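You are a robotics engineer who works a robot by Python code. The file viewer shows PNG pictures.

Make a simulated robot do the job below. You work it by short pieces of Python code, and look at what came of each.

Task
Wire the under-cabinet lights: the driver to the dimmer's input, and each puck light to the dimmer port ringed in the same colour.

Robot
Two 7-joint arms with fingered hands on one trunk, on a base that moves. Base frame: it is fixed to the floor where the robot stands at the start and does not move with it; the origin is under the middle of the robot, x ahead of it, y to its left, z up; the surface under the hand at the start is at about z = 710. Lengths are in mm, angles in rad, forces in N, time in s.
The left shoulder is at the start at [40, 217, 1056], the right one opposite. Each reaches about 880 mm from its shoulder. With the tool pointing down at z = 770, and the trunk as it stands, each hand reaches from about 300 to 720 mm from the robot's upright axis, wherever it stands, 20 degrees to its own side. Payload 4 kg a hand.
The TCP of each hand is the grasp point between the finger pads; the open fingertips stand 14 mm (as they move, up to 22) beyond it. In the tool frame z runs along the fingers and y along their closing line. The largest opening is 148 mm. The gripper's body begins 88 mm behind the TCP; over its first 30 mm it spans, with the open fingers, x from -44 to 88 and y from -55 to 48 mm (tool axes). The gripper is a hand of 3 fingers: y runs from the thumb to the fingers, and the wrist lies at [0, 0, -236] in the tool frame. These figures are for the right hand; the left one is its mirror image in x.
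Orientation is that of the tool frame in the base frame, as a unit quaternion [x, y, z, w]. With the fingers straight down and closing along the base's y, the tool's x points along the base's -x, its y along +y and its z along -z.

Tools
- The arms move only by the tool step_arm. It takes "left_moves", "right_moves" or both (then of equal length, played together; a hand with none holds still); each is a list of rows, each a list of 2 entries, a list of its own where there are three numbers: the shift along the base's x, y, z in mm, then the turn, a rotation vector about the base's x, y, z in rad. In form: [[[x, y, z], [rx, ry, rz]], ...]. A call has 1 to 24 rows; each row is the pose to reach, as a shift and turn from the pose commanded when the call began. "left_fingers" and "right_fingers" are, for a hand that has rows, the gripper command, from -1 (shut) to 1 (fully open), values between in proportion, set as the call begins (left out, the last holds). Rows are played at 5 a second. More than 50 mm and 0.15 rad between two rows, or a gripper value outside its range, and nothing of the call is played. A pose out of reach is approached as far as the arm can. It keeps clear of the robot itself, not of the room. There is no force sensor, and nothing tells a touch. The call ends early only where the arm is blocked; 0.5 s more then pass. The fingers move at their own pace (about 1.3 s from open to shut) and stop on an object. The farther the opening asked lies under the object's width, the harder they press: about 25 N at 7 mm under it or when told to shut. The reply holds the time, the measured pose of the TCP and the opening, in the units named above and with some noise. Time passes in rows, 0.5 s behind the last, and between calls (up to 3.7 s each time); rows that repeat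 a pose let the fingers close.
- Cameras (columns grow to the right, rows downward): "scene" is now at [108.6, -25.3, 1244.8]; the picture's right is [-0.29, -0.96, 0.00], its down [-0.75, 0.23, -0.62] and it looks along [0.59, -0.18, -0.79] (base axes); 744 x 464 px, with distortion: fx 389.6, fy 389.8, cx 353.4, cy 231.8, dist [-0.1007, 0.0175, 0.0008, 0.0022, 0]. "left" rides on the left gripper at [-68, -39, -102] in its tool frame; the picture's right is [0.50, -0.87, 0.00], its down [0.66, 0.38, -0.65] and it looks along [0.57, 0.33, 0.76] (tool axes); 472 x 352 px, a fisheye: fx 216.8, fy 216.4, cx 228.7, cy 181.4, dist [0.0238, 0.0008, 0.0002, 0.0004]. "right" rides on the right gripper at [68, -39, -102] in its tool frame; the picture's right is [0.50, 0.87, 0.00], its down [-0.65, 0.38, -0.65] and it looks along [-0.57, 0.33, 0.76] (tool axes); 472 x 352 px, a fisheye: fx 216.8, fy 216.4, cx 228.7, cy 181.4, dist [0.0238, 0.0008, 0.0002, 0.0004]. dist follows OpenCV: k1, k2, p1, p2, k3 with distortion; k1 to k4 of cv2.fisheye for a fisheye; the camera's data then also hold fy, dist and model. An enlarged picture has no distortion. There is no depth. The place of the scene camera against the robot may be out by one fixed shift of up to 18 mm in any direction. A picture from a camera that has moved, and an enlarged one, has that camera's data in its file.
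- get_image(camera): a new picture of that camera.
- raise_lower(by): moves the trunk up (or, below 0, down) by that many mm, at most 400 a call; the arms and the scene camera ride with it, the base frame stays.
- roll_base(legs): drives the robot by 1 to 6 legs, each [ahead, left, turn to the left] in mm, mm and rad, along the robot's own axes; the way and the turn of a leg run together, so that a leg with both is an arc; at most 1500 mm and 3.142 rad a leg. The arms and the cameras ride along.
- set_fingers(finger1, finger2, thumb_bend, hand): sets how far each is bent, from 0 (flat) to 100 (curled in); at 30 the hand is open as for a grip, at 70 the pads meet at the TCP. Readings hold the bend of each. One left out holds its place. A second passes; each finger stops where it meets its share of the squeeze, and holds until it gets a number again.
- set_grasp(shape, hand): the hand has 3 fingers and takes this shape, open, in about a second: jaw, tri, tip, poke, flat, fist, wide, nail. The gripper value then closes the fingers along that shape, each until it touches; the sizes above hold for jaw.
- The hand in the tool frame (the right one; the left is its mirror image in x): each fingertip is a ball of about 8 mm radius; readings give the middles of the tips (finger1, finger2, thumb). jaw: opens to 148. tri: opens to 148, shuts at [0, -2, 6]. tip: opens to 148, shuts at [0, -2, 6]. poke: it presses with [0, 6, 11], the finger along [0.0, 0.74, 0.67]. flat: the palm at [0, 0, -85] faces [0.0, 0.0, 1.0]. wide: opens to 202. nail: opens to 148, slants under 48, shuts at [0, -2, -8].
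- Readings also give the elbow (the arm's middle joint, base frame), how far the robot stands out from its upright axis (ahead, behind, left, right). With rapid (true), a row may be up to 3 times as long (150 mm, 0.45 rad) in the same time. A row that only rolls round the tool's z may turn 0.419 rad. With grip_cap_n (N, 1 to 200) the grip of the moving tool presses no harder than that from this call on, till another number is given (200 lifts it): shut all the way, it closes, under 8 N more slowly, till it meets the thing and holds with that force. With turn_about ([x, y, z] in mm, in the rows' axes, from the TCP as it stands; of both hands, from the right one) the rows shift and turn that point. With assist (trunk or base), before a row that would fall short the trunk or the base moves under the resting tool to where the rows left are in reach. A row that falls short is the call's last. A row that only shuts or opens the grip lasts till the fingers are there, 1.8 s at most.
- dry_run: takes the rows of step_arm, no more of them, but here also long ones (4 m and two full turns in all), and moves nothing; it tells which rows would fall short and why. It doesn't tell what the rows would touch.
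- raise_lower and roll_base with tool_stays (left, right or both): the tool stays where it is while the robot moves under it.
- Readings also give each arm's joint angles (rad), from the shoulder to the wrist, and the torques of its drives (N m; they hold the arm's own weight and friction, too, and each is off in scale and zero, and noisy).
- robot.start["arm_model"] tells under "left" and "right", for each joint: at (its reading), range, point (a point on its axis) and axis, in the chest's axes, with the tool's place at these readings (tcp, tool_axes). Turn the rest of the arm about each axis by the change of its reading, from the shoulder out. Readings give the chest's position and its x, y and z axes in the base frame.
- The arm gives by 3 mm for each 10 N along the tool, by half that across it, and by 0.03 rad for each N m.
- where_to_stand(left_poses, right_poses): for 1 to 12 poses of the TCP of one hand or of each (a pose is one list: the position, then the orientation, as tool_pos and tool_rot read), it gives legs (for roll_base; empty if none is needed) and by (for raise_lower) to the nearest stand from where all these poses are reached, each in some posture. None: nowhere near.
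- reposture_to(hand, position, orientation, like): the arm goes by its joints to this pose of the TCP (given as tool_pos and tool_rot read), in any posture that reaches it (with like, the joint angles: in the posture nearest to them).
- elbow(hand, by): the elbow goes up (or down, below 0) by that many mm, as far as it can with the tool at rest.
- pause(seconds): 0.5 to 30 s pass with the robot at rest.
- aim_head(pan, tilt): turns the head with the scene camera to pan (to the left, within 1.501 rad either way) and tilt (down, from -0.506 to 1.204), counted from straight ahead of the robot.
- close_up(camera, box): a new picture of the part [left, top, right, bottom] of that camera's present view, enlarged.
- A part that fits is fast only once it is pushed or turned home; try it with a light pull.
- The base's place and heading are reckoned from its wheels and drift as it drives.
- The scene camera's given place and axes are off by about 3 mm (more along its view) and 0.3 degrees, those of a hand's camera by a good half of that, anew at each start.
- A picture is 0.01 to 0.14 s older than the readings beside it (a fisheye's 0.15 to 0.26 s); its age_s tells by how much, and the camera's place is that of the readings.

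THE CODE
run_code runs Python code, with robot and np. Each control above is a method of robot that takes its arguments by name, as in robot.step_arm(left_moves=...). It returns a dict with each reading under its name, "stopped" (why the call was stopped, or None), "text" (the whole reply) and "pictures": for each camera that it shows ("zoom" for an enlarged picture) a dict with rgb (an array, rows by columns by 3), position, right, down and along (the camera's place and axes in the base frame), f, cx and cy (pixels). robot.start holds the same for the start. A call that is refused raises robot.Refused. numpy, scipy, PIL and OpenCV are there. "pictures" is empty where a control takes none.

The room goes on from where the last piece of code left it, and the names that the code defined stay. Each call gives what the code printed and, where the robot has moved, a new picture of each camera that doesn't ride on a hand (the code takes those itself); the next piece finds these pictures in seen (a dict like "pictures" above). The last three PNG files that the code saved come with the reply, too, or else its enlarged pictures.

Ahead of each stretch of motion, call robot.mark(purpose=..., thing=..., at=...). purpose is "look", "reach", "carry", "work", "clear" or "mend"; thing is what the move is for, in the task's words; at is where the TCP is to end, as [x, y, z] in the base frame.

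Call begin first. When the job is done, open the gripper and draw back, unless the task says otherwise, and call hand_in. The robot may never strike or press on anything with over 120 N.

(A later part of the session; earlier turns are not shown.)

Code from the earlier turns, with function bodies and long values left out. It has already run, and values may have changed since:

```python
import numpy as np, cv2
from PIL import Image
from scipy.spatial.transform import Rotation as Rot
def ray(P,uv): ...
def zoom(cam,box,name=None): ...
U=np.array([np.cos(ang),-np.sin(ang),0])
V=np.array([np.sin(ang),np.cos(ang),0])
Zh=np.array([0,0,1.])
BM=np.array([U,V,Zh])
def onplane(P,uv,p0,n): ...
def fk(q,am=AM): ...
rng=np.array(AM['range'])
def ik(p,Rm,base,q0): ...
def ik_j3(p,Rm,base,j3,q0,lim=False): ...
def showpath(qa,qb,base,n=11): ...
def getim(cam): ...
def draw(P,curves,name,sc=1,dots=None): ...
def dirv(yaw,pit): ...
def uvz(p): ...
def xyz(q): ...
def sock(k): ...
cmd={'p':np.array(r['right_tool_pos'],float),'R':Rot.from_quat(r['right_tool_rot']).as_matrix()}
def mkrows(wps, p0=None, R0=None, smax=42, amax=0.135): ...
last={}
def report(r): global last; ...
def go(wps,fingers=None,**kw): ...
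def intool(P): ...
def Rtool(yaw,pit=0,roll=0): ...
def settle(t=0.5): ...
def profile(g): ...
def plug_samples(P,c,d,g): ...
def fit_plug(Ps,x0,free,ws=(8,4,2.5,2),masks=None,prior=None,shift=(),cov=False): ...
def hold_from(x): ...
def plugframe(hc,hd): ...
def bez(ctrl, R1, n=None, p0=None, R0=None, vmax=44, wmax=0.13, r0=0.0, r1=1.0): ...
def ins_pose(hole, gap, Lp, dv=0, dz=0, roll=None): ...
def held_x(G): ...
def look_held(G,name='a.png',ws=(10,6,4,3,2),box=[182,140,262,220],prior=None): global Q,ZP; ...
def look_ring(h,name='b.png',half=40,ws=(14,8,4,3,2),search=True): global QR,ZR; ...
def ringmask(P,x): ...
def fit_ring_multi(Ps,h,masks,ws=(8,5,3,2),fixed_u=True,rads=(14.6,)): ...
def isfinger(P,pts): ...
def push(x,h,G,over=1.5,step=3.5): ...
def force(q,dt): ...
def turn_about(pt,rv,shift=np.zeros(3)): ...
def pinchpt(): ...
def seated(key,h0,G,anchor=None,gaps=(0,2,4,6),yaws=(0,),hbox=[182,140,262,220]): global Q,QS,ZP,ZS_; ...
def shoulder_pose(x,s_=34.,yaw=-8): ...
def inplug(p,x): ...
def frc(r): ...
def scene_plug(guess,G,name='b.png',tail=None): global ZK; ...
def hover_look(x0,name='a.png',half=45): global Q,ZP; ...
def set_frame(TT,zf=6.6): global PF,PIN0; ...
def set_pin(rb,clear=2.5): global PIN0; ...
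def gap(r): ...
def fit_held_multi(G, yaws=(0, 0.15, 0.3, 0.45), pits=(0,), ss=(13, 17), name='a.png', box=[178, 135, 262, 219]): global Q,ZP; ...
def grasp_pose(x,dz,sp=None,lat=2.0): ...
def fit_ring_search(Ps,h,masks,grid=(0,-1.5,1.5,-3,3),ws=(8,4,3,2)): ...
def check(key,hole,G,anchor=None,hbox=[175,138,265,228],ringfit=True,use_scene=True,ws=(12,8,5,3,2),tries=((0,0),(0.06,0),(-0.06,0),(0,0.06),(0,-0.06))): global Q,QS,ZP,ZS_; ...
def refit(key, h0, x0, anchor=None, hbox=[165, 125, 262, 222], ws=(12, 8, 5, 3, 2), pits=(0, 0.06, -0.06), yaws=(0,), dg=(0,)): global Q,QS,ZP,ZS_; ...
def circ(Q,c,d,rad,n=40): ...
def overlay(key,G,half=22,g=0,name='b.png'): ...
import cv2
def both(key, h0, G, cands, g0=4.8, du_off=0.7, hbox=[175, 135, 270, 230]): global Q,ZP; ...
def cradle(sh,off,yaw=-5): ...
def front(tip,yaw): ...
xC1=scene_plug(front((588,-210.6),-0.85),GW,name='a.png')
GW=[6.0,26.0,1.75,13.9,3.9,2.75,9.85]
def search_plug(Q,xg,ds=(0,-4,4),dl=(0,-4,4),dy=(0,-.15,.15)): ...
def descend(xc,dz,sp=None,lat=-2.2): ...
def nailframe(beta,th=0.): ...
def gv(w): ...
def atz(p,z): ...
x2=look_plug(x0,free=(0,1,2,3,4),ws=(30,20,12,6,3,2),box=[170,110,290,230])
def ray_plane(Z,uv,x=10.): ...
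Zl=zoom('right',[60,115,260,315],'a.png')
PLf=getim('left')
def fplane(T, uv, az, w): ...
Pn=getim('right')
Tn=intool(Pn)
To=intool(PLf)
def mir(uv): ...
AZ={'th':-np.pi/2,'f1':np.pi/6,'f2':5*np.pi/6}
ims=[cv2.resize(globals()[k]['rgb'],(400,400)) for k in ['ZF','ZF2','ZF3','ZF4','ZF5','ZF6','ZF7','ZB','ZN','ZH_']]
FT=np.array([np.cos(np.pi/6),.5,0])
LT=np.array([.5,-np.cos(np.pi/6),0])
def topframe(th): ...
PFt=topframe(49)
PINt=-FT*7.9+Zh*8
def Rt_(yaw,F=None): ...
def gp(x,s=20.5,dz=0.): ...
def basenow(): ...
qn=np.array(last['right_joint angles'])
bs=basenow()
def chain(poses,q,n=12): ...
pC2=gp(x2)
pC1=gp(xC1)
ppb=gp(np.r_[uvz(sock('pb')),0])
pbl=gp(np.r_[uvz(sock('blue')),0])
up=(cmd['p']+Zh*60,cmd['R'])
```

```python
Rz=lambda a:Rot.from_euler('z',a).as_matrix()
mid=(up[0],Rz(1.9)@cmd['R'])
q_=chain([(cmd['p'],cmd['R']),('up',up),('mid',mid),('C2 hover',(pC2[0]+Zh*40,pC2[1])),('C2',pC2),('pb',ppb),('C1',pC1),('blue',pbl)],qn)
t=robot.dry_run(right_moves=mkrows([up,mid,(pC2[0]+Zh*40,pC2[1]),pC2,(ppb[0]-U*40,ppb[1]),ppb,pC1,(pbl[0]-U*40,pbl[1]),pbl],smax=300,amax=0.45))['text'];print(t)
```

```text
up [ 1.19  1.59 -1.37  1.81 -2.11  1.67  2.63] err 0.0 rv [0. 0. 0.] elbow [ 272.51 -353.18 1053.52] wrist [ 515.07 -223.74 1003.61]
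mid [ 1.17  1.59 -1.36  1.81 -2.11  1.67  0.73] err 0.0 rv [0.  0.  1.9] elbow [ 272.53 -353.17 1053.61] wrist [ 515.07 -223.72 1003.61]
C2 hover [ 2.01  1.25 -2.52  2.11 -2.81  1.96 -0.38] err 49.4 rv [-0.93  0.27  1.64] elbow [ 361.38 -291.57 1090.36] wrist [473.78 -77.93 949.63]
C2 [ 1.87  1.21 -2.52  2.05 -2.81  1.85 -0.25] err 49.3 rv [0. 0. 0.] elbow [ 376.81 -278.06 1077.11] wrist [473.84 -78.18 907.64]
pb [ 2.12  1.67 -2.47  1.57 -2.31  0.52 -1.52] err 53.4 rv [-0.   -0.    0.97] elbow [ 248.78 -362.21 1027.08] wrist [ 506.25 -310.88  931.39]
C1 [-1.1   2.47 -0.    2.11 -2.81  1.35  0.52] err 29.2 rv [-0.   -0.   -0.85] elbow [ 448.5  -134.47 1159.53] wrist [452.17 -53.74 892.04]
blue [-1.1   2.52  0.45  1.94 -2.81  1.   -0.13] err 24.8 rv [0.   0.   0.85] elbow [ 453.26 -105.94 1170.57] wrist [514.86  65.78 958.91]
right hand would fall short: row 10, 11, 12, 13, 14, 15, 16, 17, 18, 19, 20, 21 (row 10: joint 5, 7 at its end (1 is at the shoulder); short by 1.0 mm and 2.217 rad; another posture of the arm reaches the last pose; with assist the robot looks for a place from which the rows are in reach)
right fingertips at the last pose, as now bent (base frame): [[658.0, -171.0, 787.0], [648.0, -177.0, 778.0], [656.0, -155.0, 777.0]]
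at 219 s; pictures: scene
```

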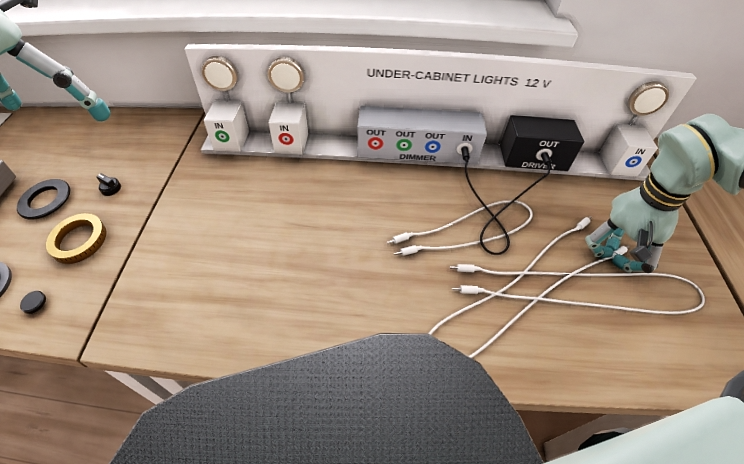

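```python
rs=np.random.default_rng(0)
def sols(pose_,bs,n=60,am=None):
    out=[]
    for i in range(n):
        q0=rng[:,0]+(rng[:,1]-rng[:,0])*rs.uniform(.1,.9,7)
        q,e=ik(*pose_,bs,q0);q,e=ik(*pose_,bs,q)
        if e<0.5: out.append(q)
    out=np.array(out)
    if len(out)==0: print('none');return out
    b3=np.array([bs[0],bs[1],bs[3]])
    el=np.array([uvz(fk(q)[2][3]+b3) for q in out]);key=np.lexsort((el[:,2],np.sign(out[:,5])))
    for k in key: print('  ',out[k],'elbow',el[k].round(),'margin',np.minimum(out[k]-rng[:,0],rng[:,1]-out[k]).min().round(2))
    return out
for nm,p_ in [('C2',pC2),('pb',ppb),('C1',pC1),('blue',pbl)]:
    print(nm);sols(p_,bs,24)
```

```text
C2
   [ 0.26 -0.06  0.74  2.22 -0.03 -1.87  1.93] elbow [223.  24. 709.] margin 0.29
   [ 0.62 -0.32  1.17  2.22 -0.25 -1.43  1.3 ] elbow [284. 140. 774.] margin 0.08
   [ 0.72 -0.35  1.29  2.22 -0.28 -1.33  1.15] elbow [302. 159. 798.] margin 0.05
   [ 1.22 -0.35  1.85  2.22 -0.19 -0.95  0.42] elbow [384. 192. 927.] margin 0.05
   [ 1.22 -0.35  1.85  2.22 -0.19 -0.95  0.42] elbow [384. 192. 927.] margin 0.05
   [ 0.73  1.38 -1.3   2.22  1.27 -2.27 -2.13] elbow [ 314. -323.  989.] margin 0.29
   [ 1.49 -0.23  2.17  2.22  0.07 -0.82 -0.14] elbow [ 427.  165. 1012.] margin 0.18
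   [ 1.33  1.37 -1.98  2.22  1.26 -2.16 -2.07] elbow [ 334. -314. 1021.] margin 0.29
   [ 1.75  0.02  2.49  2.22  0.49 -0.85 -0.81] elbow [ 462.   89. 1098.] margin 0.07
   [ 1.76  0.04  2.52  2.22  0.52 -0.86 -0.86] elbow [ 463.   82. 1104.] margin 0.05
   [-1.1   2.22  0.06  2.22  1.15 -1.64 -1.79] elbow [ 419. -212. 1132.] margin 0.05
   [ 0.13  0.11  0.56  2.22  1.89  2.09 -2.29] elbow [204. -46. 701.] margin 0.29
   [ 0.72 -0.35  1.29  2.22  2.12  1.33 -2.74] elbow [302. 159. 798.] margin 0.05
   [-0.1   0.94 -0.08  2.22  2.14  2.62 -1.55] elbow [ 233. -292.  838.] margin 0.25
   [ 0.57  1.36 -1.11  2.22  2.73  2.3  -0.69] elbow [ 307. -324.  978.] margin 0.13
   [ 0.91  1.38 -1.51  2.22  2.81  2.24 -0.57] elbow [ 320. -321.  998.] margin 0.05
   [ 1.51 -0.21  2.2   2.22  2.81  0.81  2.53] elbow [ 431.  161. 1019.] margin 0.05
pb
   [ 0.38  0.55  0.91  1.57  1.03 -1.8   1.11] elbow [ 315. -169.  786.] margin 0.95
   [ 0.25  0.64  0.79  1.57  1.1  -1.67  1.22] elbow [ 287. -208.  791.] margin 0.95
   [ 0.54  0.45  1.05  1.57  0.92 -1.92  0.97] elbow [ 349. -126.  793.] margin 0.85
   [ 0.86  0.34  1.34  1.57  0.63 -2.    0.61] elbow [412. -63. 844.] margin 0.74
   [ 1.44  0.36  1.87  1.57 -0.07 -1.69 -0.21] elbow [ 478.  -43. 1005.] margin 0.69
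   [-0.93  1.46  0.6   1.57  1.12 -0.55  1.87] elbow [ 247. -362. 1022.] margin 0.23
   [ 1.89  1.65 -2.28  1.57  1.08 -0.49  1.93] elbow [ 252. -362. 1036.] margin 0.29
   [ 1.27  1.63 -1.72  1.57  1.03 -0.43  2.01] elbow [ 258. -360. 1050.] margin 0.85
   [ 0.89  1.63 -1.36  1.57  0.99 -0.41  2.05] elbow [ 261. -359. 1056.] margin 0.94
   [ 0.79  1.63 -1.27  1.57  0.98 -0.4   2.06] elbow [ 262. -358. 1058.] margin 0.93
   [ 0.34  1.65 -0.87  1.57  0.92 -0.36  2.14] elbow [ 267. -356. 1068.] margin 0.86
   [-0.37  1.8  -0.4   1.57  0.25 -0.22  2.95] elbow [ 297. -335. 1115.] margin 0.05
   [ 2.14  0.78  2.48  1.57 -0.77 -0.83 -1.26] elbow [ 420. -192. 1169.] margin 0.08
   [ 1.43  1.63 -1.86  1.57 -2.33  0.45 -1.38] elbow [ 257. -360. 1047.] margin 0.53
   [ 1.01  1.63 -1.48  1.57 -2.35  0.42 -1.32] elbow [ 260. -359. 1054.] margin 0.51
   [ 0.27  1.65 -0.81  1.57 -2.41  0.35 -1.16] elbow [ 268. -355. 1070.] margin 0.45
   [1.66 0.44 2.07 1.57 1.97 1.47 1.76] elbow [ 478.  -71. 1071.] margin 0.49
   [1.66 0.44 2.08 1.57 1.97 1.46 1.76] elbow [ 478.  -71. 1072.] margin 0.49
   [-0.3   1.77 -0.42  1.57 -2.81  0.23 -0.54] elbow [ 290. -340. 1106.] margin 0.05
   [-0.3   1.77 -0.42  1.57 -2.81  0.23 -0.54] elbow [ 290. -340. 1106.] margin 0.05
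   [2.18 0.82 2.52 1.57 1.95 0.77 1.42] elbow [ 411. -205. 1172.] margin 0.05
   [2.18 0.82 2.52 1.57 1.95 0.77 1.42] elbow [ 411. -205. 1172.] margin 0.05
C1
   [ 0.35 -0.09  0.66  2.11 -0.09 -1.78  1.86] elbow [247.  47. 721.] margin 0.31
   [ 0.12  0.38  0.22  2.11  0.46 -2.29  2.72] elbow [ 235. -128.  726.] margin 0.28
   [ 0.4  -0.16  0.75  2.11 -0.16 -1.69  1.73] elbow [255.  74. 731.] margin 0.24
   [ 0.1   0.52  0.11  2.11  0.62 -2.38  2.95] elbow [ 241. -169.  745.] margin 0.05
   [ 0.66 -0.35  1.09  2.11 -0.32 -1.36  1.28] elbow [290. 156. 788.] margin 0.05
   [ 0.66 -0.35  1.09  2.11 -0.32 -1.36  1.28] elbow [290. 156. 788.] margin 0.05
   [ 0.66 -0.35  1.09  2.11 -0.32 -1.36  1.28] elbow [290. 156. 788.] margin 0.05
   [ 0.66 -0.35  1.09  2.11 -0.32 -1.36  1.28] elbow [290. 156. 788.] margin 0.05
   [ 0.66 -0.35  1.09  2.11 -0.32 -1.36  1.28] elbow [290. 156. 788.] margin 0.05
   [ 0.66 -0.35  1.09  2.11 -0.32 -1.36  1.28] elbow [290. 156. 788.] margin 0.05
   [ 0.66 -0.35  1.09  2.11 -0.32 -1.36  1.28] elbow [290. 156. 788.] margin 0.05
   [ 0.66 -0.35  1.09  2.11 -0.32 -1.36  1.28] elbow [290. 156. 788.] margin 0.05
   [ 0.66 -0.35  1.09  2.11 -0.32 -1.36  1.28] elbow [290. 156. 788.] margin 0.05
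   [ 0.66 -0.35  1.09  2.11 -0.32 -1.36  1.28] elbow [290. 156. 788.] margin 0.05
   [ 0.29 -0.01  0.57  2.11  1.93  1.89 -2.34] elbow [241.  15. 714.] margin 0.39
   [ 0.37 -0.12  0.7   2.11  1.95  1.74 -2.41] elbow [251.  60. 726.] margin 0.28
   [ 0.2   1.02 -0.42  2.11  2.35  2.46 -1.36] elbow [ 292. -279.  864.] margin 0.4
   [ 0.23  1.04 -0.47  2.11  2.39  2.44 -1.31] elbow [ 296. -283.  872.] margin 0.4
   [ 0.93  1.26 -1.42  2.11  2.81  2.2  -0.71] elbow [ 348. -294.  977.] margin 0.05
   [ 0.93  1.26 -1.42  2.11  2.81  2.2  -0.71] elbow [ 348. -294.  977.] margin 0.05
blue
   [ 0.47  0.1   0.05  1.93  0.45 -1.92  1.91] elbow [308.  14. 746.] margin 0.5
   [ 0.58 -0.3   0.48  1.93  0.14 -1.72  1.3 ] elbow [281. 146. 775.] margin 0.1
   [ 0.52  0.47 -0.34  1.93  0.71 -1.96  2.4 ] elbow [351. -96. 785.] margin 0.59
   [ 0.61 -0.35  0.55  1.93  0.09 -1.68  1.22] elbow [279. 163. 786.] margin 0.05
   [ 0.61 -0.35  0.55  1.93  0.09 -1.68  1.22] elbow [279. 163. 786.] margin 0.05
   [ 0.61 -0.35  0.55  1.93  0.09 -1.68  1.22] elbow [279. 163. 786.] margin 0.05
   [ 0.61 -0.35  0.55  1.93  0.09 -1.68  1.22] elbow [279. 163. 786.] margin 0.05
   [ 0.61 -0.35  0.55  1.93  0.09 -1.68  1.22] elbow [279. 163. 786.] margin 0.05
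   [ 0.61 -0.35  0.55  1.93  0.09 -1.68  1.22] elbow [279. 163. 786.] margin 0.05
   [ 0.97  0.86 -1.15  1.93  0.91 -1.75  2.95] elbow [ 417. -180.  920.] margin 0.05
   [ 1.61  0.84 -2.07  1.93  0.92 -1.45 -2.95] elbow [ 455. -160. 1055.] margin 0.05
   [ 1.61  0.84 -2.07  1.93  0.92 -1.45 -2.95] elbow [ 455. -160. 1055.] margin 0.05
   [ 1.88  0.67 -2.52  1.93  0.87 -1.24 -2.71] elbow [ 464. -111. 1126.] margin 0.05
   [ 0.54 -0.23  0.4   1.93  2.24  1.76 -2.82] elbow [283. 124. 765.] margin 0.17
   [ 0.73  0.74 -0.78  1.93  2.81  1.86 -1.57] elbow [ 393. -160.  861.] margin 0.05
at 219 s; pictures: none, as the robot has not moved
```

```python
FT=np.array([0,-1.,0]);LT=np.array([-1.,0,0])
PFt=topframe(49);PINt=-FT*7.9+Zh*8;print(PFt,np.linalg.det(PFt))
pC2=gp(x2);pC1=gp(xC1)
def sp_(k): return gp(np.r_[uvz(sock(k)),0])
def sweep(nm,p_,bs,q0,j3s=(-0.4,-0.9,-1.4,-1.9)):
    print(nm)
    b3=np.array([bs[0],bs[1],bs[3]])
    for j3 in j3s:
        best=None
        for j7 in (-2,0,2):
          for j1 in (0.3,1.2):
            qq=np.array(q0,float);qq[2]=j3;qq[6]=j7;qq[0]=j1
            q,c=ik_j3(*p_,bs,j3,qq)
            if c<0.01 and q[5]<0 and np.all(q[:4]>rng[:4,0]) and np.all(q[:4]<rng[:4,1]): best=q;break
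          if best is not None: break
        if best is None: print('   j3',j3,'none');continue
        print('   ',best,'elbow',uvz(fk(best)[2][3]+b3).round())
qA=[0.73,1.2,-1.3,2.0,1.1,-1.8,0]
for nm,p_ in [('C2',pC2),('pb',sp_('pb')),('C1',pC1),('blue',sp_('blue'))]: sweep(nm,p_,bs,qA)
xA1=np.r_[front((500.6,163),2.0),0,GW];xA2=np.r_[front((465,144),2.0),0,GW];xB1=np.r_[459.3,47.5,720.2,1.6,0,GW];xB2=np.r_[420,46.4,720.2,1.6,0,GW]
for dsl in (185,):
    bs2=[bs[0]+V[0]*dsl,bs[1]+V[1]*dsl,bs[2],bs[3]];print('slide',dsl)
    for nm,p_ in [('A1',gp(xA1)),('A2',gp(xA2)),('B1',gp(xB1)),('B2',gp(xB2)),('red',sp_('red')),('green',sp_('green')),('pr',sp_('pr')),('pg',sp_('pg'))]: sweep(nm,p_,bs2,qA)
```

```text
[[ 0.   -1.   -0.  ]
 [-0.66  0.   -0.75]
 [ 0.75  0.   -0.66]] 1.0
C2
    [ 0.02  1.19 -0.4   2.22  1.25 -2.49 -0.2 ] elbow [ 269. -322.  912.]
    [ 0.39  1.34 -0.9   2.22  1.27 -2.34 -0.08] elbow [ 299. -326.  965.]
    [ 0.82  1.38 -1.4   2.22  1.27 -2.25 -0.03] elbow [ 317. -322.  993.]
    [ 1.26  1.37 -1.9   2.22  1.27 -2.17  0.02] elbow [ 332. -315. 1017.]
pb
    [-0.37  1.81 -0.4   1.57  0.24 -0.22 -1.23] elbow [ 297. -335. 1115.]
    [ 0.37  1.65 -0.9   1.57  0.93 -0.37 -2.06] elbow [ 266. -356. 1067.]
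    [ 0.93  1.63 -1.4   1.57  1.   -0.41 -2.15] elbow [ 260. -359. 1055.]
    [ 1.47  1.63 -1.9   1.57  1.04 -0.45 -2.21] elbow [ 256. -360. 1046.]
C1
    [ 0.2   1.01 -0.4   2.11  1.11 -2.46 -0.52] elbow [ 291. -278.  860.]
    [ 0.52  1.2  -0.9   2.11  1.2  -2.32 -0.31] elbow [ 325. -296.  931.]
    [ 0.91  1.26 -1.4   2.11  1.22 -2.2  -0.21] elbow [ 347. -294.  975.]
    [ 1.32  1.25 -1.9   2.11  1.23 -2.09 -0.14] elbow [ 367. -285. 1012.]
blue
    [ 0.55  0.52 -0.4   1.93  0.74 -1.95 -1.73] elbow [ 357. -109.  795.]
    [ 0.8   0.79 -0.9   1.93  0.87 -1.83 -1.36] elbow [ 401. -169.  880.]
    [ 1.14  0.89 -1.4   1.93  0.92 -1.68 -1.13] elbow [ 430. -182.  957.]
    [ 1.5   0.87 -1.9   1.93  0.93 -1.51 -0.93] elbow [ 449. -170. 1029.]
slide 185
A1
    [ 0.4   1.11 -0.4   1.36  2.64 -1.95  2.13] elbow [ 322. -102.  909.]
    [ 0.67  1.25 -0.9   1.36  2.74 -1.7   1.9 ] elbow [ 335. -114.  959.]
    [ 1.01  1.29 -1.4   1.36  2.85 -1.56  1.74] elbow [ 347. -114.  993.]
    [ 1.37  1.28 -1.9   1.36  2.97 -1.45  1.6 ] elbow [ 360. -108. 1022.]
A2
    [ 0.23  1.25 -0.4   1.49  2.68 -1.77  1.99] elbow [ 295. -135.  941.]
    [ 0.56  1.36 -0.9   1.49  2.77 -1.58  1.8 ] elbow [ 310. -139.  983.]
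    [ 0.95  1.4  -1.4   1.49  2.85 -1.48  1.69] elbow [ 320. -137. 1007.]
    [ 1.36  1.39 -1.9   1.49  2.92 -1.41  1.58] elbow [ 330. -133. 1027.]
B1
   j3 -0.4 none
    [ 0.1   1.69 -0.9   1.57 -3.11 -1.12  1.31] elbow [ 266. -170. 1079.]
    [ 0.69  1.66 -1.4   1.57  3.06 -1.15  1.42] elbow [ 253. -177. 1063.]
    [ 1.26  1.67 -1.9   1.57  2.98 -1.19  1.51] elbow [ 242. -181. 1049.]
B2
   j3 -0.4 none
    [-0.12  1.81 -0.9   1.7  -2.88 -1.01  1.  ] elbow [ 274. -162. 1119.]
    [ 0.57  1.75 -1.4   1.7   3.12 -1.05  1.27] elbow [ 237. -181. 1088.]
    [ 1.21  1.76 -1.9   1.7   2.94 -1.12  1.46] elbow [ 213. -190. 1061.]
red
    [ 0.48  0.77 -0.4   1.98  0.84 -1.78 -1.71] elbow [346. -10. 830.]
    [ 0.76  1.01 -0.9   1.98  0.87 -1.62 -1.43] elbow [376. -52. 913.]
    [ 1.12  1.09 -1.4   1.98  0.86 -1.49 -1.24] elbow [396. -58. 975.]
    [ 1.49  1.07 -1.9   1.98  0.84 -1.37 -1.07] elbow [ 413.  -49. 1031.]
green
    [ 0.41  0.96 -0.4   1.98  0.87 -1.6  -1.72] elbow [329. -67. 867.]
    [ 0.71  1.16 -0.9   1.98  0.85 -1.43 -1.49] elbow [352. -93. 942.]
    [ 1.09  1.22 -1.4   1.98  0.82 -1.33 -1.34] elbow [367. -95. 991.]
    [ 1.49  1.21 -1.9   1.98  0.78 -1.24 -1.19] elbow [ 382.  -88. 1034.]
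pr
    [ 0.62  0.21 -0.4   1.77  0.51 -1.99 -1.8 ] elbow [354. 190. 779.]
    [ 0.86  0.5  -0.9   1.77  0.82 -1.98 -1.33] elbow [417. 116. 854.]
    [ 1.17  0.62 -1.4   1.77  0.97 -1.83 -1.04] elbow [457.  95. 941.]
    [ 1.51  0.6  -1.9   1.77  1.04 -1.62 -0.82] elbow [ 477.  110. 1029.]
pg
    [ 0.73 -0.12 -0.4   1.42  0.17 -1.83 -1.86] elbow [339. 312. 807.]
    [ 0.93  0.15 -0.9   1.42  0.64 -1.95 -1.38] elbow [410. 248. 856.]
    [ 1.21  0.27 -1.4   1.42  0.96 -1.85 -1.05] elbow [456. 225. 937.]
    [ 1.51  0.25 -1.9   1.42  1.15 -1.6  -0.83] elbow [ 473.  239. 1026.]
at 219 s; pictures: none, as the robot has not moved
```

```python
hov=(pC2[0]+Zh*60-dirv(x2[3],0)*10,pC2[1])
qh,c=ik_j3(*hov,bs,-1.4,np.array([0.82,1.38,-1.4,2.22,1.27,-2.25,-0.03]));print(qh,c)
for du,dz in ((0,80),(-80,150)):
    st=(cmd['p']+U*du+Zh*dz,cmd['R']);qs_,c=ik_j3(*st,bs,-1.4,qn);print(qs_,c);showpath(qs_,qh,bs)
print('board top', [uvz(onplane(getim('scene'),uv,770)) for uv in ([400,55],)] if False else '')
S=getim('scene')
for uv in ([380,57],[560,66],[400,33],[400,20]):
    d=ray(S,np.array(uv,float));o=S['position'];t_=(770-uvz(o)[0])/(d@U);print(uv,uvz(o+d*t_))
```

```text
[ 0.99  1.43 -1.4   2.34  1.54 -2.47  0.07] 6.732069493726464e-24
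[ 1.28  1.6  -1.4   1.81 -2.13  1.75  2.59] 6.93199090864295e-24
0.0 tcp [ 513. -226.  788.] z [ 1.86 -0.67 -1.  ] wrist [ 514. -226. 1024.] elbow [ 268. -355. 1056.]
0.1 tcp [ 535. -127.  794.] z [ 1.97 -0.33 -0.93] wrist [ 508. -207. 1014.] elbow [ 273. -353. 1053.]
0.2 tcp [555. -38. 831.] z [ 2.09 -0.03 -0.73] wrist [ 501. -189. 1004.] elbow [ 278. -350. 1050.]
0.3 tcp [583.  18. 886.] z [ 2.24  0.13 -0.46] wrist [ 493. -171.  994.] elbow [ 283. -348. 1047.]
0.4 tcp [621.  29. 932.] z [ 2.44  0.11 -0.23] wrist [ 484. -155.  985.] elbow [ 288. -345. 1044.]
0.5 tcp [659.   2. 945.] z [ 2.65 -0.07 -0.13] wrist [ 473. -139.  976.] elbow [ 292. -343. 1040.]
0.6 tcp [679. -47. 920.] z [ 2.78 -0.35 -0.21] wrist [ 461. -125.  968.] elbow [ 297. -340. 1036.]
0.7 tcp [ 665. -104.  869.] z [ 2.78 -0.64 -0.39] wrist [ 449. -111.  961.] elbow [ 301. -337. 1032.]
0.8 tcp [ 620. -155.  820.] z [ 2.64 -0.92 -0.57] wrist [435. -98. 955.] elbow [ 305. -335. 1027.]
0.9 tcp [ 558. -196.  792.] z [ 2.44 -1.14 -0.67] wrist [420. -87. 949.] elbow [ 308. -332. 1022.]
1.0 tcp [ 506. -223.  790.] z [ 2.29 -1.3  -0.66] wrist [405. -76. 944.] elbow [ 311. -329. 1017.]
[ 1.52  1.79 -1.4   2.1  -2.19  2.06  2.54] 3.719376413432246e-26
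0.0 tcp [ 433. -226.  858.] z [ 1.86 -0.67 -1.  ] wrist [ 434. -226. 1094.] elbow [ 201. -379. 1064.]
0.1 tcp [ 458. -135.  857.] z [ 1.94 -0.36 -0.95] wrist [ 438. -208. 1080.] elbow [ 215. -375. 1065.]
0.2 tcp [475. -42. 887.] z [ 2.   -0.04 -0.76] wrist [ 441. -191. 1066.] elbow [ 227. -371. 1065.]
0.3 tcp [501.  25. 940.] z [ 2.11  0.17 -0.47] wrist [ 442. -174. 1052.] elbow [ 240. -367. 1064.]
0.4 tcp [545.  48. 989.] z [ 2.3  0.2 -0.2] wrist [ 442. -158. 1036.] elbow [ 252. -362. 1061.]
0.5 tcp [ 600.   29. 1005.] z [ 2.54  0.06 -0.07] wrist [ 440. -143. 1021.] elbow [ 264. -357. 1056.]
0.6 tcp [643. -19. 975.] z [ 2.74 -0.21 -0.13] wrist [ 436. -128. 1005.] elbow [ 275. -352. 1051.]
0.7 tcp [650. -81. 910.] z [ 2.79 -0.53 -0.33] wrist [ 431. -114.  989.] elbow [ 286. -346. 1044.]
0.8 tcp [ 616. -141.  843.] z [ 2.67 -0.84 -0.55] wrist [ 424. -101.  974.] elbow [ 295. -341. 1036.]
0.9 tcp [ 558. -190.  801.] z [ 2.46 -1.11 -0.67] wrist [415. -88. 959.] elbow [ 304. -335. 1027.]
1.0 tcp [ 506. -223.  790.] z [ 2.29 -1.3  -0.66] wrist [405. -76. 944.] elbow [ 311. -329. 1017.]
board top 
[380, 57] [770.   187.1  905.78]
[560, 66] [ 770.   -130.41  910.62]
[400, 33] [770.   155.61 950.61]
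[400, 20] [770.   157.49 972.51]
at 219 s; pictures: none, as the robot has not moved
```

```python
PF=PFt;PIN0=PINt.copy();SP=20.5
def fkpose(q,bs):
    p,Rm,_=fk(q);Rb=Rot.from_euler('z',bs[2]).as_matrix();return Rb@p+np.array([bs[0],bs[1],bs[3]]),Rb@Rm
def repost(p,Rm,like):
    r=robot.reposture_to(hand='right',position=[float(v) for v in p],orientation=[float(v) for v in Rot.from_matrix(Rm).as_quat()],like=[float(v) for v in like])
    cmd['p'],cmd['R']=np.array(p),np.array(Rm)
    if r['stopped']: print(r['text'])
    report(r);return r
robot.mark(purpose='mend',thing='white cable plug: regrip',at=[float(v) for v in pC2[0]])
p0=cmd['p'].copy();R0_=cmd['R'].copy()
r=go([(p0+Zh*1.5,R0_),(p0+Zh*8,R0_),(p0+Zh*35-U*4,R0_),(p0+Zh*72-U*14,R0_),(p0+Zh*95-U*24,R0_)],fingers=gv(26),grip_cap_n=200)
qs_=np.array(r['right_joint angles']);bs=basenow()
hov=(pC2[0]+Zh*75-dirv(x2[3],0)*10,pC2[1])
qh,c=ik_j3(*hov,bs,-1.4,np.array([0.82,1.38,-1.4,2.22,1.27,-2.25,-0.03]))
qm=(qs_+qh)/2;qm[3]+=0.08;print(qs_,qm,qh)
showpath(qs_,qm,bs,6);showpath(qm,qh,bs,6)
x2n=scene_plug(x2[:4],GW)
```

```text
t 220.4 stopped None | tcp uvz [ 489.04 -223.14  800.4 ] meas-cmd [-0.43  2.63 -2.6 ] rot err mrad [ 1.91 -0.58 -4.7 ]
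  bend [68.0, 68.0, 56.0] w 26.3 tips [[19.1, 10.8, -7.9], [-18.2, 10.8, -8.9], [0.5, -21.4, -8.1]]
  q [1.192, 1.674, -1.29, 1.93, -2.115, 1.761, 2.637] tq [9.12, 4.48, 6.88, -0.17, 0.04, 0.21, 0.08] elbow [ 245.64 -365.29 1066.6 ] chest z 1054.6
[ 1.19  1.67 -1.29  1.93 -2.12  1.76  2.64] [ 1.12  1.56 -1.34  2.23 -0.25 -0.38  1.36] [ 1.04  1.44 -1.4   2.36  1.62 -2.52  0.09]
0.0 tcp [ 486. -225.  804.] z [ 1.87 -0.67 -1.  ] wrist [ 484. -226. 1039.] elbow [ 244. -367. 1067.]
0.2 tcp [ 504. -119.  811.] z [ 1.97 -0.31 -0.93] wrist [ 479. -204. 1029.] elbow [ 252. -364. 1063.]
0.4 tcp [517. -24. 852.] z [ 2.05  0.   -0.71] wrist [ 472. -184. 1020.] elbow [ 259. -361. 1059.]
0.6 tcp [540.  35. 911.] z [ 2.19  0.17 -0.42] wrist [ 463. -164. 1011.] elbow [ 266. -358. 1056.]
0.8 tcp [576.  51. 959.] z [ 2.38  0.16 -0.18] wrist [ 452. -145. 1002.] elbow [ 273. -354. 1051.]
1.0 tcp [615.  29. 972.] z [ 2.6  -0.01 -0.1 ] wrist [ 440. -128.  995.] elbow [ 280. -351. 1047.]
0.0 tcp [615.  29. 972.] z [ 2.6  -0.01 -0.1 ] wrist [ 440. -128.  995.] elbow [ 280. -351. 1047.]
0.2 tcp [647. -27. 941.] z [ 2.76 -0.29 -0.19] wrist [ 434. -117.  987.] elbow [ 287. -347. 1042.]
0.4 tcp [644. -89. 887.] z [ 2.78 -0.6  -0.39] wrist [ 428. -106.  979.] elbow [ 293. -344. 1037.]
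0.6 tcp [ 605. -147.  835.] z [ 2.64 -0.89 -0.58] wrist [421. -96. 972.] elbow [ 299. -340. 1032.]
0.8 tcp [ 551. -193.  807.] z [ 2.44 -1.13 -0.67] wrist [413. -86. 966.] elbow [ 305. -336. 1027.]
1.0 tcp [ 506. -223.  805.] z [ 2.29 -1.3  -0.66] wrist [405. -76. 959.] elbow [ 311. -332. 1022.]
scene plug [ 522.31 -252.66  718.39   -1.  ] (0.22, 71)
at 220 s; pictures: scene, b.png
```

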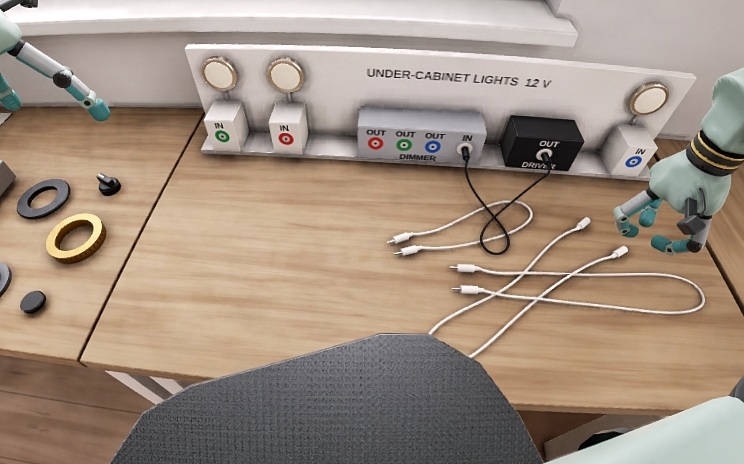

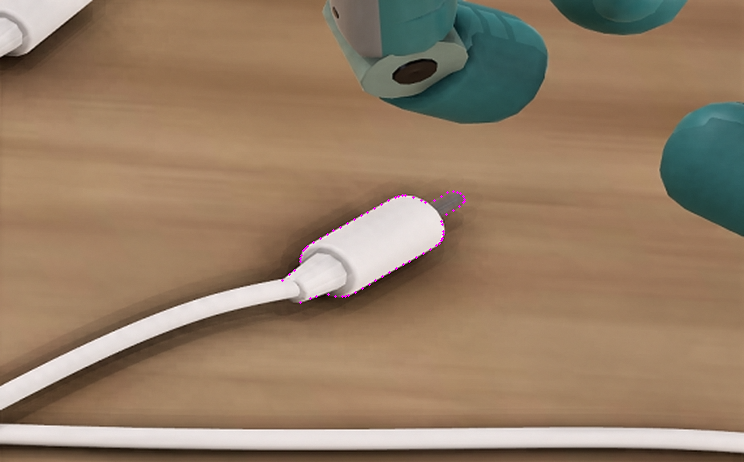

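```python
xC2=x2.copy();xC2[:2]=[522.5,-250.0];xC2[2]=719.3;xC2[3]=-0.99
pC2=gp(xC2)
Rh=Rt_(xC2[3],topframe(43));hov=(pC2[0]+Zh*80,Rh)
qh,c=ik_j3(*hov,bs,-1.4,qh);qm=(qs_+qh)/2;qm[3]+=0.1;print(qm,qh)
r=repost(*fkpose(qm,bs),qm)
r=robot.set_grasp(shape='jaw',hand='right');report(r)
showpath(np.array(r['right_joint angles']),qh,bs,6)
```

```text
[ 1.16  1.59 -1.34  2.22 -0.25 -0.28  1.26] [ 1.13  1.5  -1.4   2.31  1.62 -2.33 -0.12]
t 224.1 stopped None | tcp uvz [608.11  27.25 988.2 ] meas-cmd [-0.12 -0.1   0.34] rot err mrad [0.27 1.59 4.89]
  bend [68.0, 68.0, 56.0] w 26.3 tips [[19.1, 10.8, -7.9], [-18.2, 10.8, -8.9], [0.5, -21.4, -8.1]]
  q [1.122, 1.602, -1.297, 2.229, -0.26, -0.272, 1.267] tq [10.41, 3.76, 6.5, 0.3, -0.24, -0.29, 0.23] elbow [ 269.33 -352.89 1055.3 ] chest z 1054.6
t 225.0 stopped None | tcp uvz [608.03  27.44 988.1 ] meas-cmd [-0.2   0.09  0.24] rot err mrad [0.27 1.59 4.89]
  bend [31.0, 31.0, 32.0] w 144.6 tips [[70.3, 39.9, 6.0], [-70.2, 40.6, 6.1], [-0.4, -80.2, 6.4]]
  q [1.122, 1.602, -1.297, 2.229, -0.262, -0.272, 1.269] tq [9.77, 4.22, 6.43, 0.61, -0.15, -0.15, 0.24] elbow [ 269.33 -352.89 1055.3 ] chest z 1054.6
0.0 tcp [604.  25. 993.] z [ 2.57  0.03 -0.08] wrist [ 438. -140. 1013.] elbow [ 267. -357. 1056.]
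0.2 tcp [645. -29. 970.] z [ 2.75 -0.24 -0.15] wrist [ 435. -132. 1007.] elbow [ 273. -354. 1052.]
0.4 tcp [651. -92. 918.] z [ 2.79 -0.54 -0.35] wrist [ 433. -123. 1000.] elbow [ 279. -351. 1048.]
0.6 tcp [ 620. -151.  860.] z [ 2.67 -0.83 -0.57] wrist [ 430. -114.  994.] elbow [ 285. -348. 1044.]
0.8 tcp [ 565. -198.  822.] z [ 2.45 -1.06 -0.71] wrist [ 426. -106.  988.] elbow [ 291. -345. 1040.]
1.0 tcp [ 511. -232.  811.] z [ 2.23 -1.24 -0.73] wrist [423. -98. 983.] elbow [ 297. -341. 1037.]
at 225 s; pictures: scene
```

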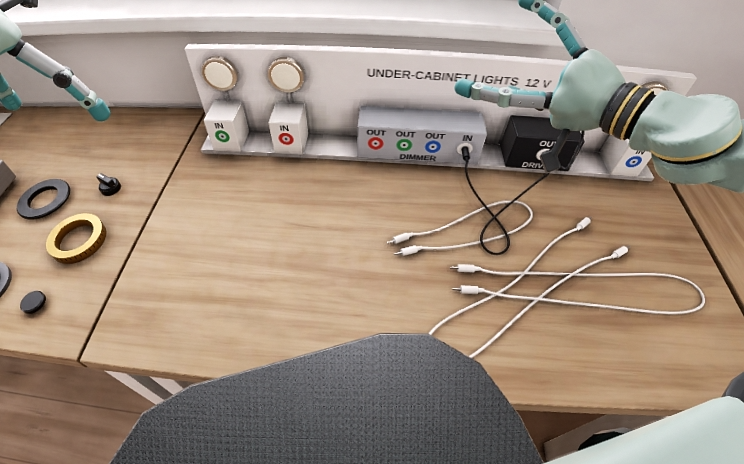

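```python
qa=np.array(last['right_joint angles']);worst=0
for t in np.linspace(0,1,11):
    p_,R_=fkpose(qa+(qh-qa)*t,bs);tp=np.array([uvz(p_+R_@np.array(k)) for k in last['right_fingertips']]);print(round(t,1),tp.round().tolist())
    worst=max(worst,max([k[0] for k in tp if k[2]<830] or [0]))
assert worst<660
r=repost(*hov,qh)
xh=hover_look(xC2,half=35)
P=getim('right');Image.fromarray(cv2.resize(P['rgb'],None,fx=2,fy=2,interpolation=cv2.INTER_CUBIC)).save('r.png')
```

```text
0.0 [[551.0, 86.0, 983.0], [636.0, 11.0, 1067.0], [639.0, -8.0, 929.0]]
0.1 [[585.0, 67.0, 971.0], [655.0, -14.0, 1062.0], [658.0, -42.0, 926.0]]
0.2 [[613.0, 42.0, 947.0], [670.0, -40.0, 1047.0], [668.0, -82.0, 914.0]]
0.3 [[629.0, 10.0, 914.0], [680.0, -63.0, 1023.0], [666.0, -124.0, 898.0]]
0.4 [[632.0, -26.0, 875.0], [685.0, -85.0, 991.0], [654.0, -164.0, 881.0]]
0.5 [[620.0, -65.0, 835.0], [682.0, -103.0, 955.0], [634.0, -200.0, 866.0]]
0.6 [[593.0, -105.0, 799.0], [672.0, -120.0, 915.0], [610.0, -230.0, 857.0]]
0.7 [[556.0, -144.0, 774.0], [653.0, -134.0, 875.0], [586.0, -254.0, 853.0]]
0.8 [[513.0, -182.0, 761.0], [627.0, -147.0, 837.0], [566.0, -272.0, 854.0]]
0.9 [[472.0, -218.0, 764.0], [594.0, -160.0, 804.0], [552.0, -282.0, 858.0]]
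1.0 [[438.0, -250.0, 779.0], [555.0, -172.0, 778.0], [546.0, -285.0, 861.0]]
t 228.7 stopped None | tcp uvz [ 511.25 -231.8   810.1 ] meas-cmd [ 0.47  0.34 -0.41] rot err mrad [ 0.65 -3.8   3.95]
  bend [30.0, 30.0, 31.0] w 147.2 tips [[70.3, 40.6, 6.3], [-70.2, 40.6, 6.1], [0.1, -82.6, 6.2]]
  q [1.037, 1.513, -1.3, 2.325, 1.609, -2.327, -0.124] tq [10.71, 5.08, 5.75, 0.02, -0.47, -0.48, 0.07] elbow [ 292.97 -343.32 1036.7 ] chest z 1054.6
plug [ 518.22 -251.31  717.86   -1.  ] change [-4.28 -1.31 -1.44 -0.01] (0.16, 86) rel [21.86  4.04 81.05]
at 229 s; pictures: scene, a.png, r.png
```

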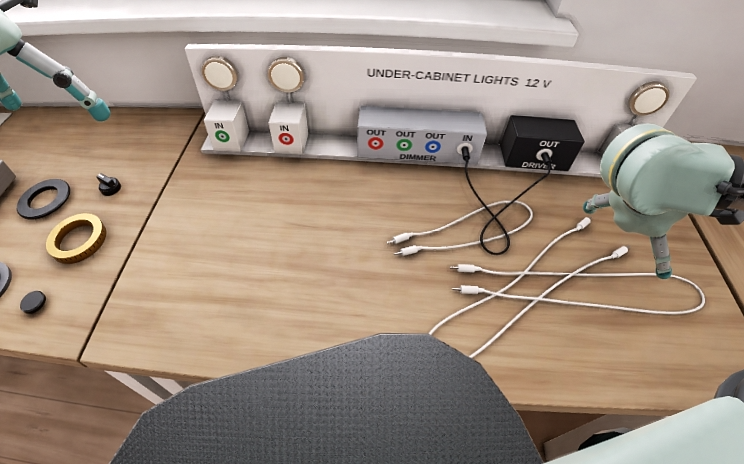

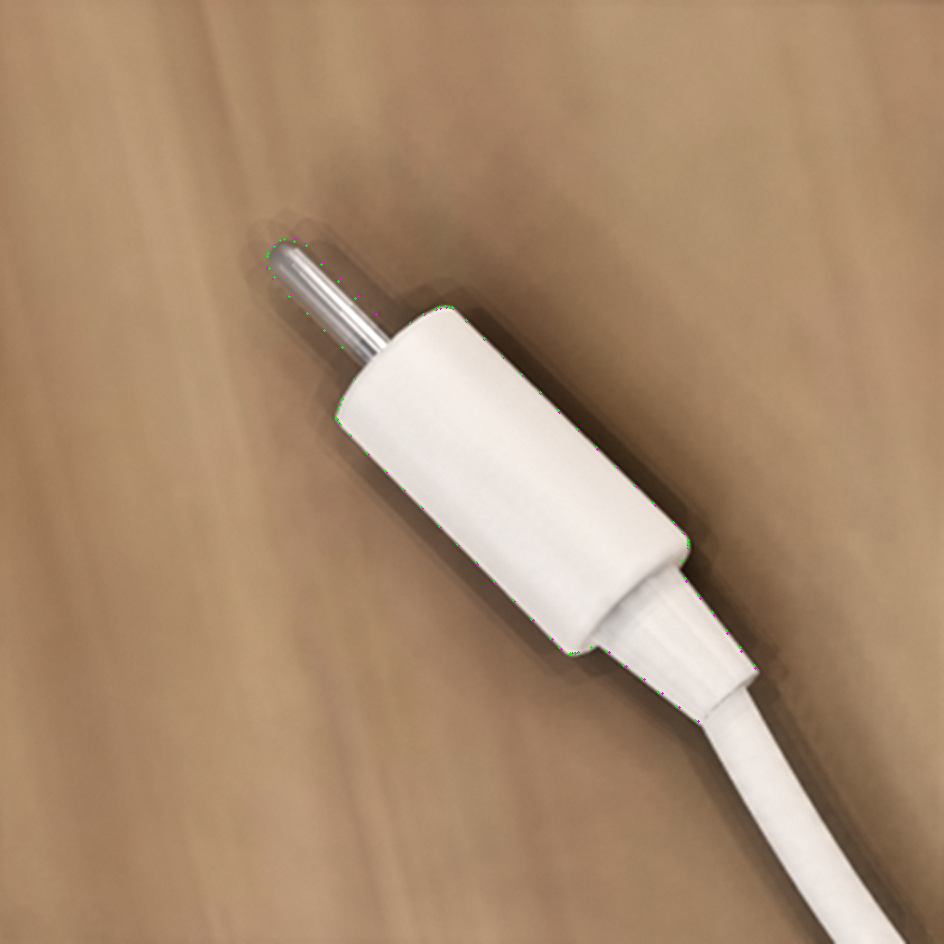

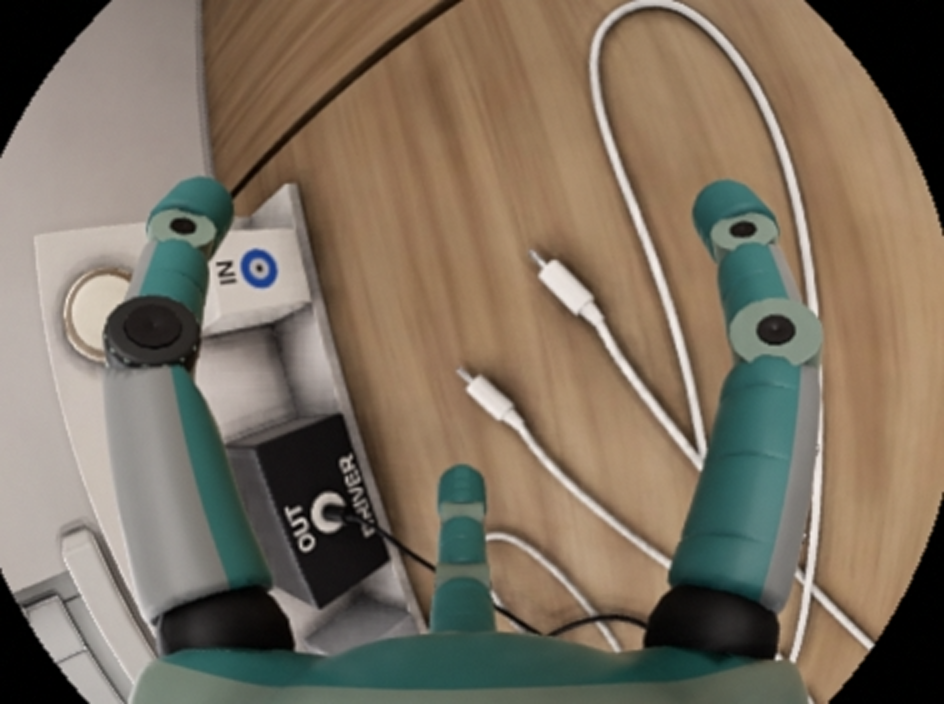

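```python
THING='white cable plug for the blue puck light'
pg_,Rg=gp(xh)
robot.mark(purpose='reach',thing=THING,at=[float(v) for v in pg_])
p0=cmd['p'].copy();R0_=cmd['R'].copy();rv=Rot.from_matrix(Rg@R0_.T).as_rotvec()
wps=[(p0+(pg_+Zh*16-p0)*a,Rot.from_rotvec(rv*a).as_matrix()@R0_) for a in (.06,.22,.45,.7,.9,1)]
t=robot.dry_run(right_moves=mkrows(wps+[(pg_-Zh*4,Rg)]))['text'];print(t);assert 'every row' in t
r=go(wps,fingers=gv(22));r=settle()
xh2=hover_look(xh,half=40)
for nm,t in zip(['f1','f2','th'],last['right_fingertips']): print(nm,inplug(t,xh2))
P=getim('right');Image.fromarray(cv2.resize(P['rgb'],None,fx=2,fy=2,interpolation=cv2.INTER_CUBIC)).save('r.png')
```

```text
every row is in reach
right fingertips at the last pose, as now bent (base frame): [[308.0, -395.0, 690.0], [447.0, -369.0, 690.0], [393.0, -461.0, 783.0]]
t 230.7 stopped None | tcp uvz [ 505.89 -232.66  745.4 ] meas-cmd [-0.84  0.65  0.33] rot err mrad [ 1.2   1.19 -2.68]
  bend [63.0, 63.0, 60.0] w 32.0 tips [[18.8, 11.1, 6.4], [-18.1, 11.5, 5.5], [0.1, -26.3, 6.7]]
  q [0.88, 1.407, -1.414, 2.269, 1.381, -2.34, 0.049] tq [12.28, 6.8, 5.4, 2.0, -0.35, -0.57, 0.12] elbow [ 312.74 -325.18 1001.9 ] chest z 1054.6
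t 231.3 stopped None | tcp uvz [ 506.04 -232.49  745.4 ] meas-cmd [-0.69  0.82  0.33] rot err mrad [ 0.83  1.93 -0.86]
  bend [68.0, 68.0, 62.0] w 25.1 tips [[12.0, 6.5, 2.9], [-11.2, 6.7, 3.5], [0.0, -20.1, 4.0]]
  q [0.88, 1.407, -1.414, 2.269, 1.379, -2.339, 0.047] tq [11.1, 5.86, 4.64, 1.57, -0.29, -0.71, 0.16] elbow [ 312.74 -325.18 1001.9 ] chest z 1054.6
plug [ 518.74 -251.01  717.24   -1.  ] change [ 0.52  0.3  -0.62  0.01] (0.25, 48) rel [20.81 -0.47 16.26]
f1 [-23.9  -12.45  20.61]
f2 [-23.41  10.75  20.08]
th [-5.87 -0.57 40.28]
at 231 s; pictures: scene, a.png, r.png
```

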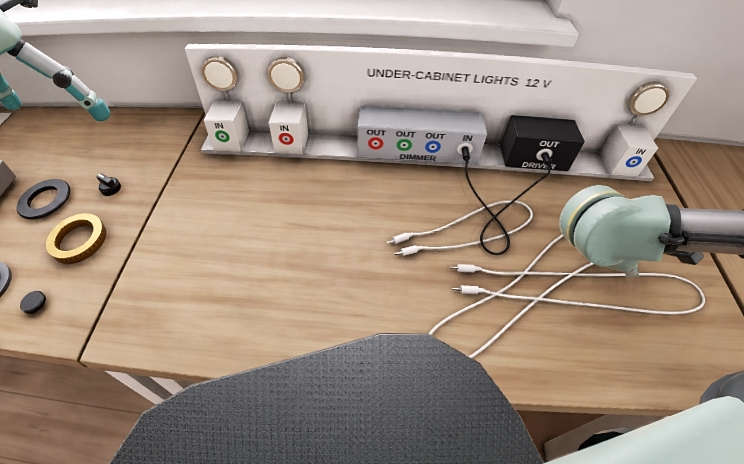

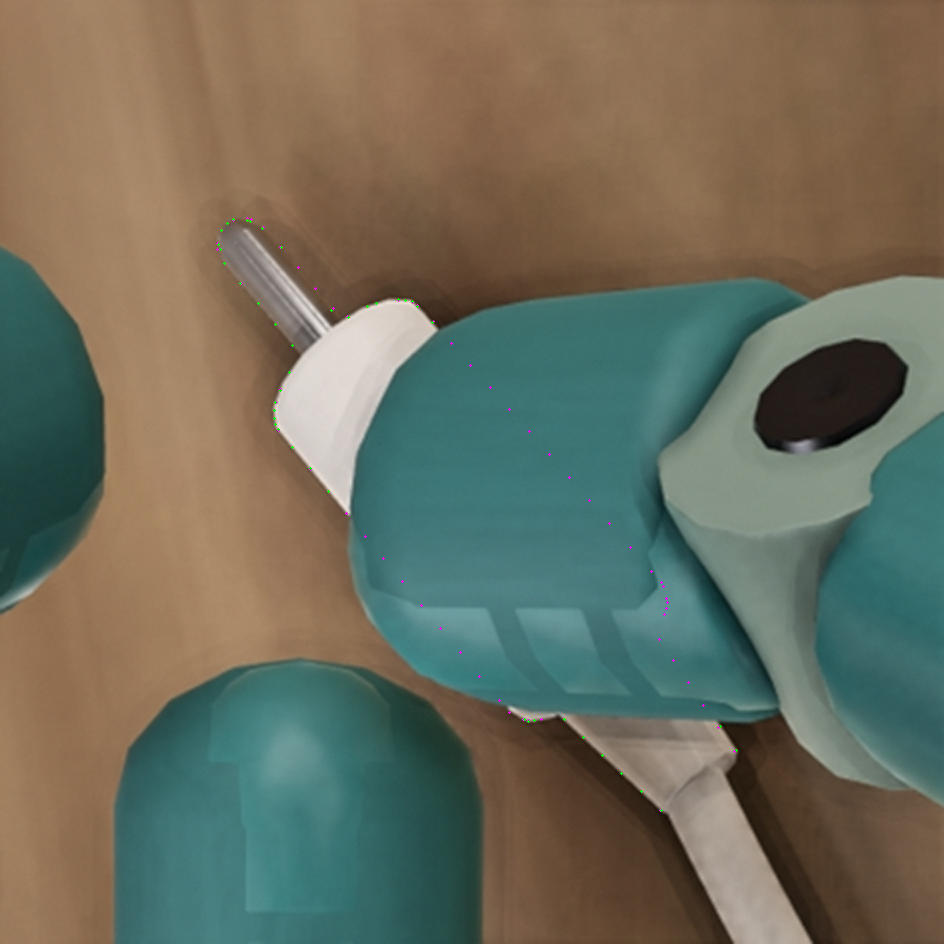

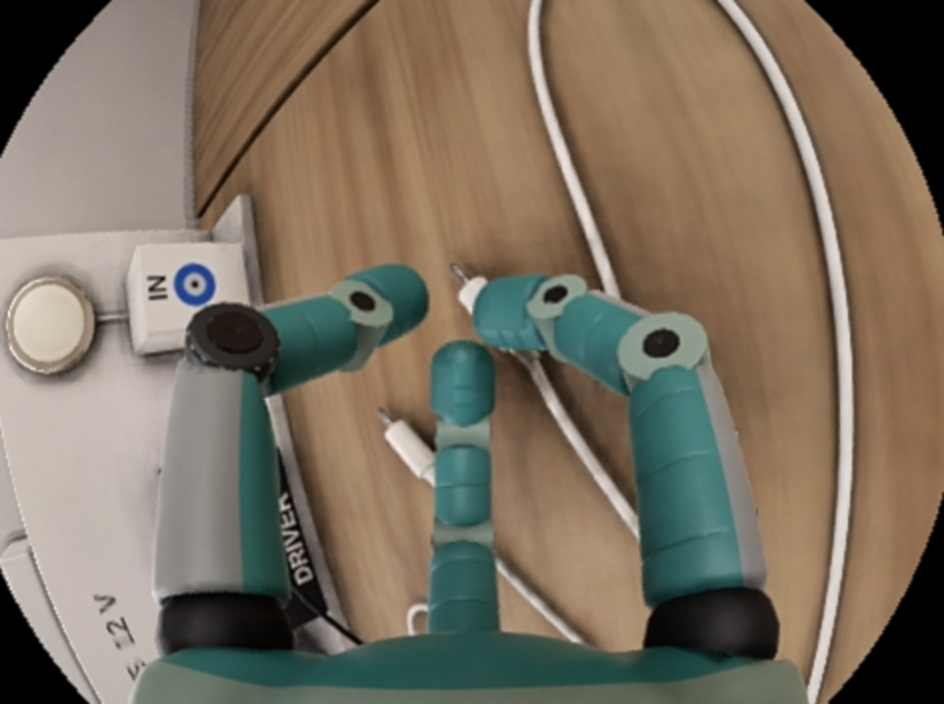

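```python
r=robot.get_image(camera='right');print([k for k in r.keys()]);print(r['text'])
```

```text
['stopped', 'text', 'taken', 'pictures']
taken
at 231 s; pictures: none, as the robot has not moved
```

```python
Tn=intool(P)
for nm,az,ud,um,tip in [('th',AZ['th'],np.array([363,300])/2-.25,np.array([231,332])/2-.25,(20.1,4.)),('f1',AZ['f1'],np.array([555,295])/2-.25,np.array([660,342])/2-.25,(13.4,3.2))]:
    a=fplane(Tn,ud,az,8);b=fplane(Tn,um,az,10);tp=np.array(tip)
    print(nm,'DIP',a,'PIP',b,'len',round(np.linalg.norm(tp-a),1),round(np.linalg.norm(a-b),1),'slant',np.degrees(np.arctan2((tp-a)[1],-(tp-a)[0])).round(1),np.degrees(np.arctan2((a-b)[1],-(a-b)[0])).round(1))
Z=zoom('right',[170,115,300,245]);T_=intool(Z)
pts=[]
for t in last['right_fingertips']:
    t=np.array(t);d=(t-T_['position']);d/=np.linalg.norm(d);pts.append(circ(T_,t,d,8,40))
draw(Z,pts,'a.png',2)
```

```text
th DIP [ 30.94 -13.79] PIP [ 53.34 -43.55] len 20.8 37.2 slant 58.7 53.0
f1 DIP [ 32.44 -12.65] PIP [ 48.76 -43.69] len 24.8 35.1 slant 39.8 62.3
at 231 s; pictures: a.png
```

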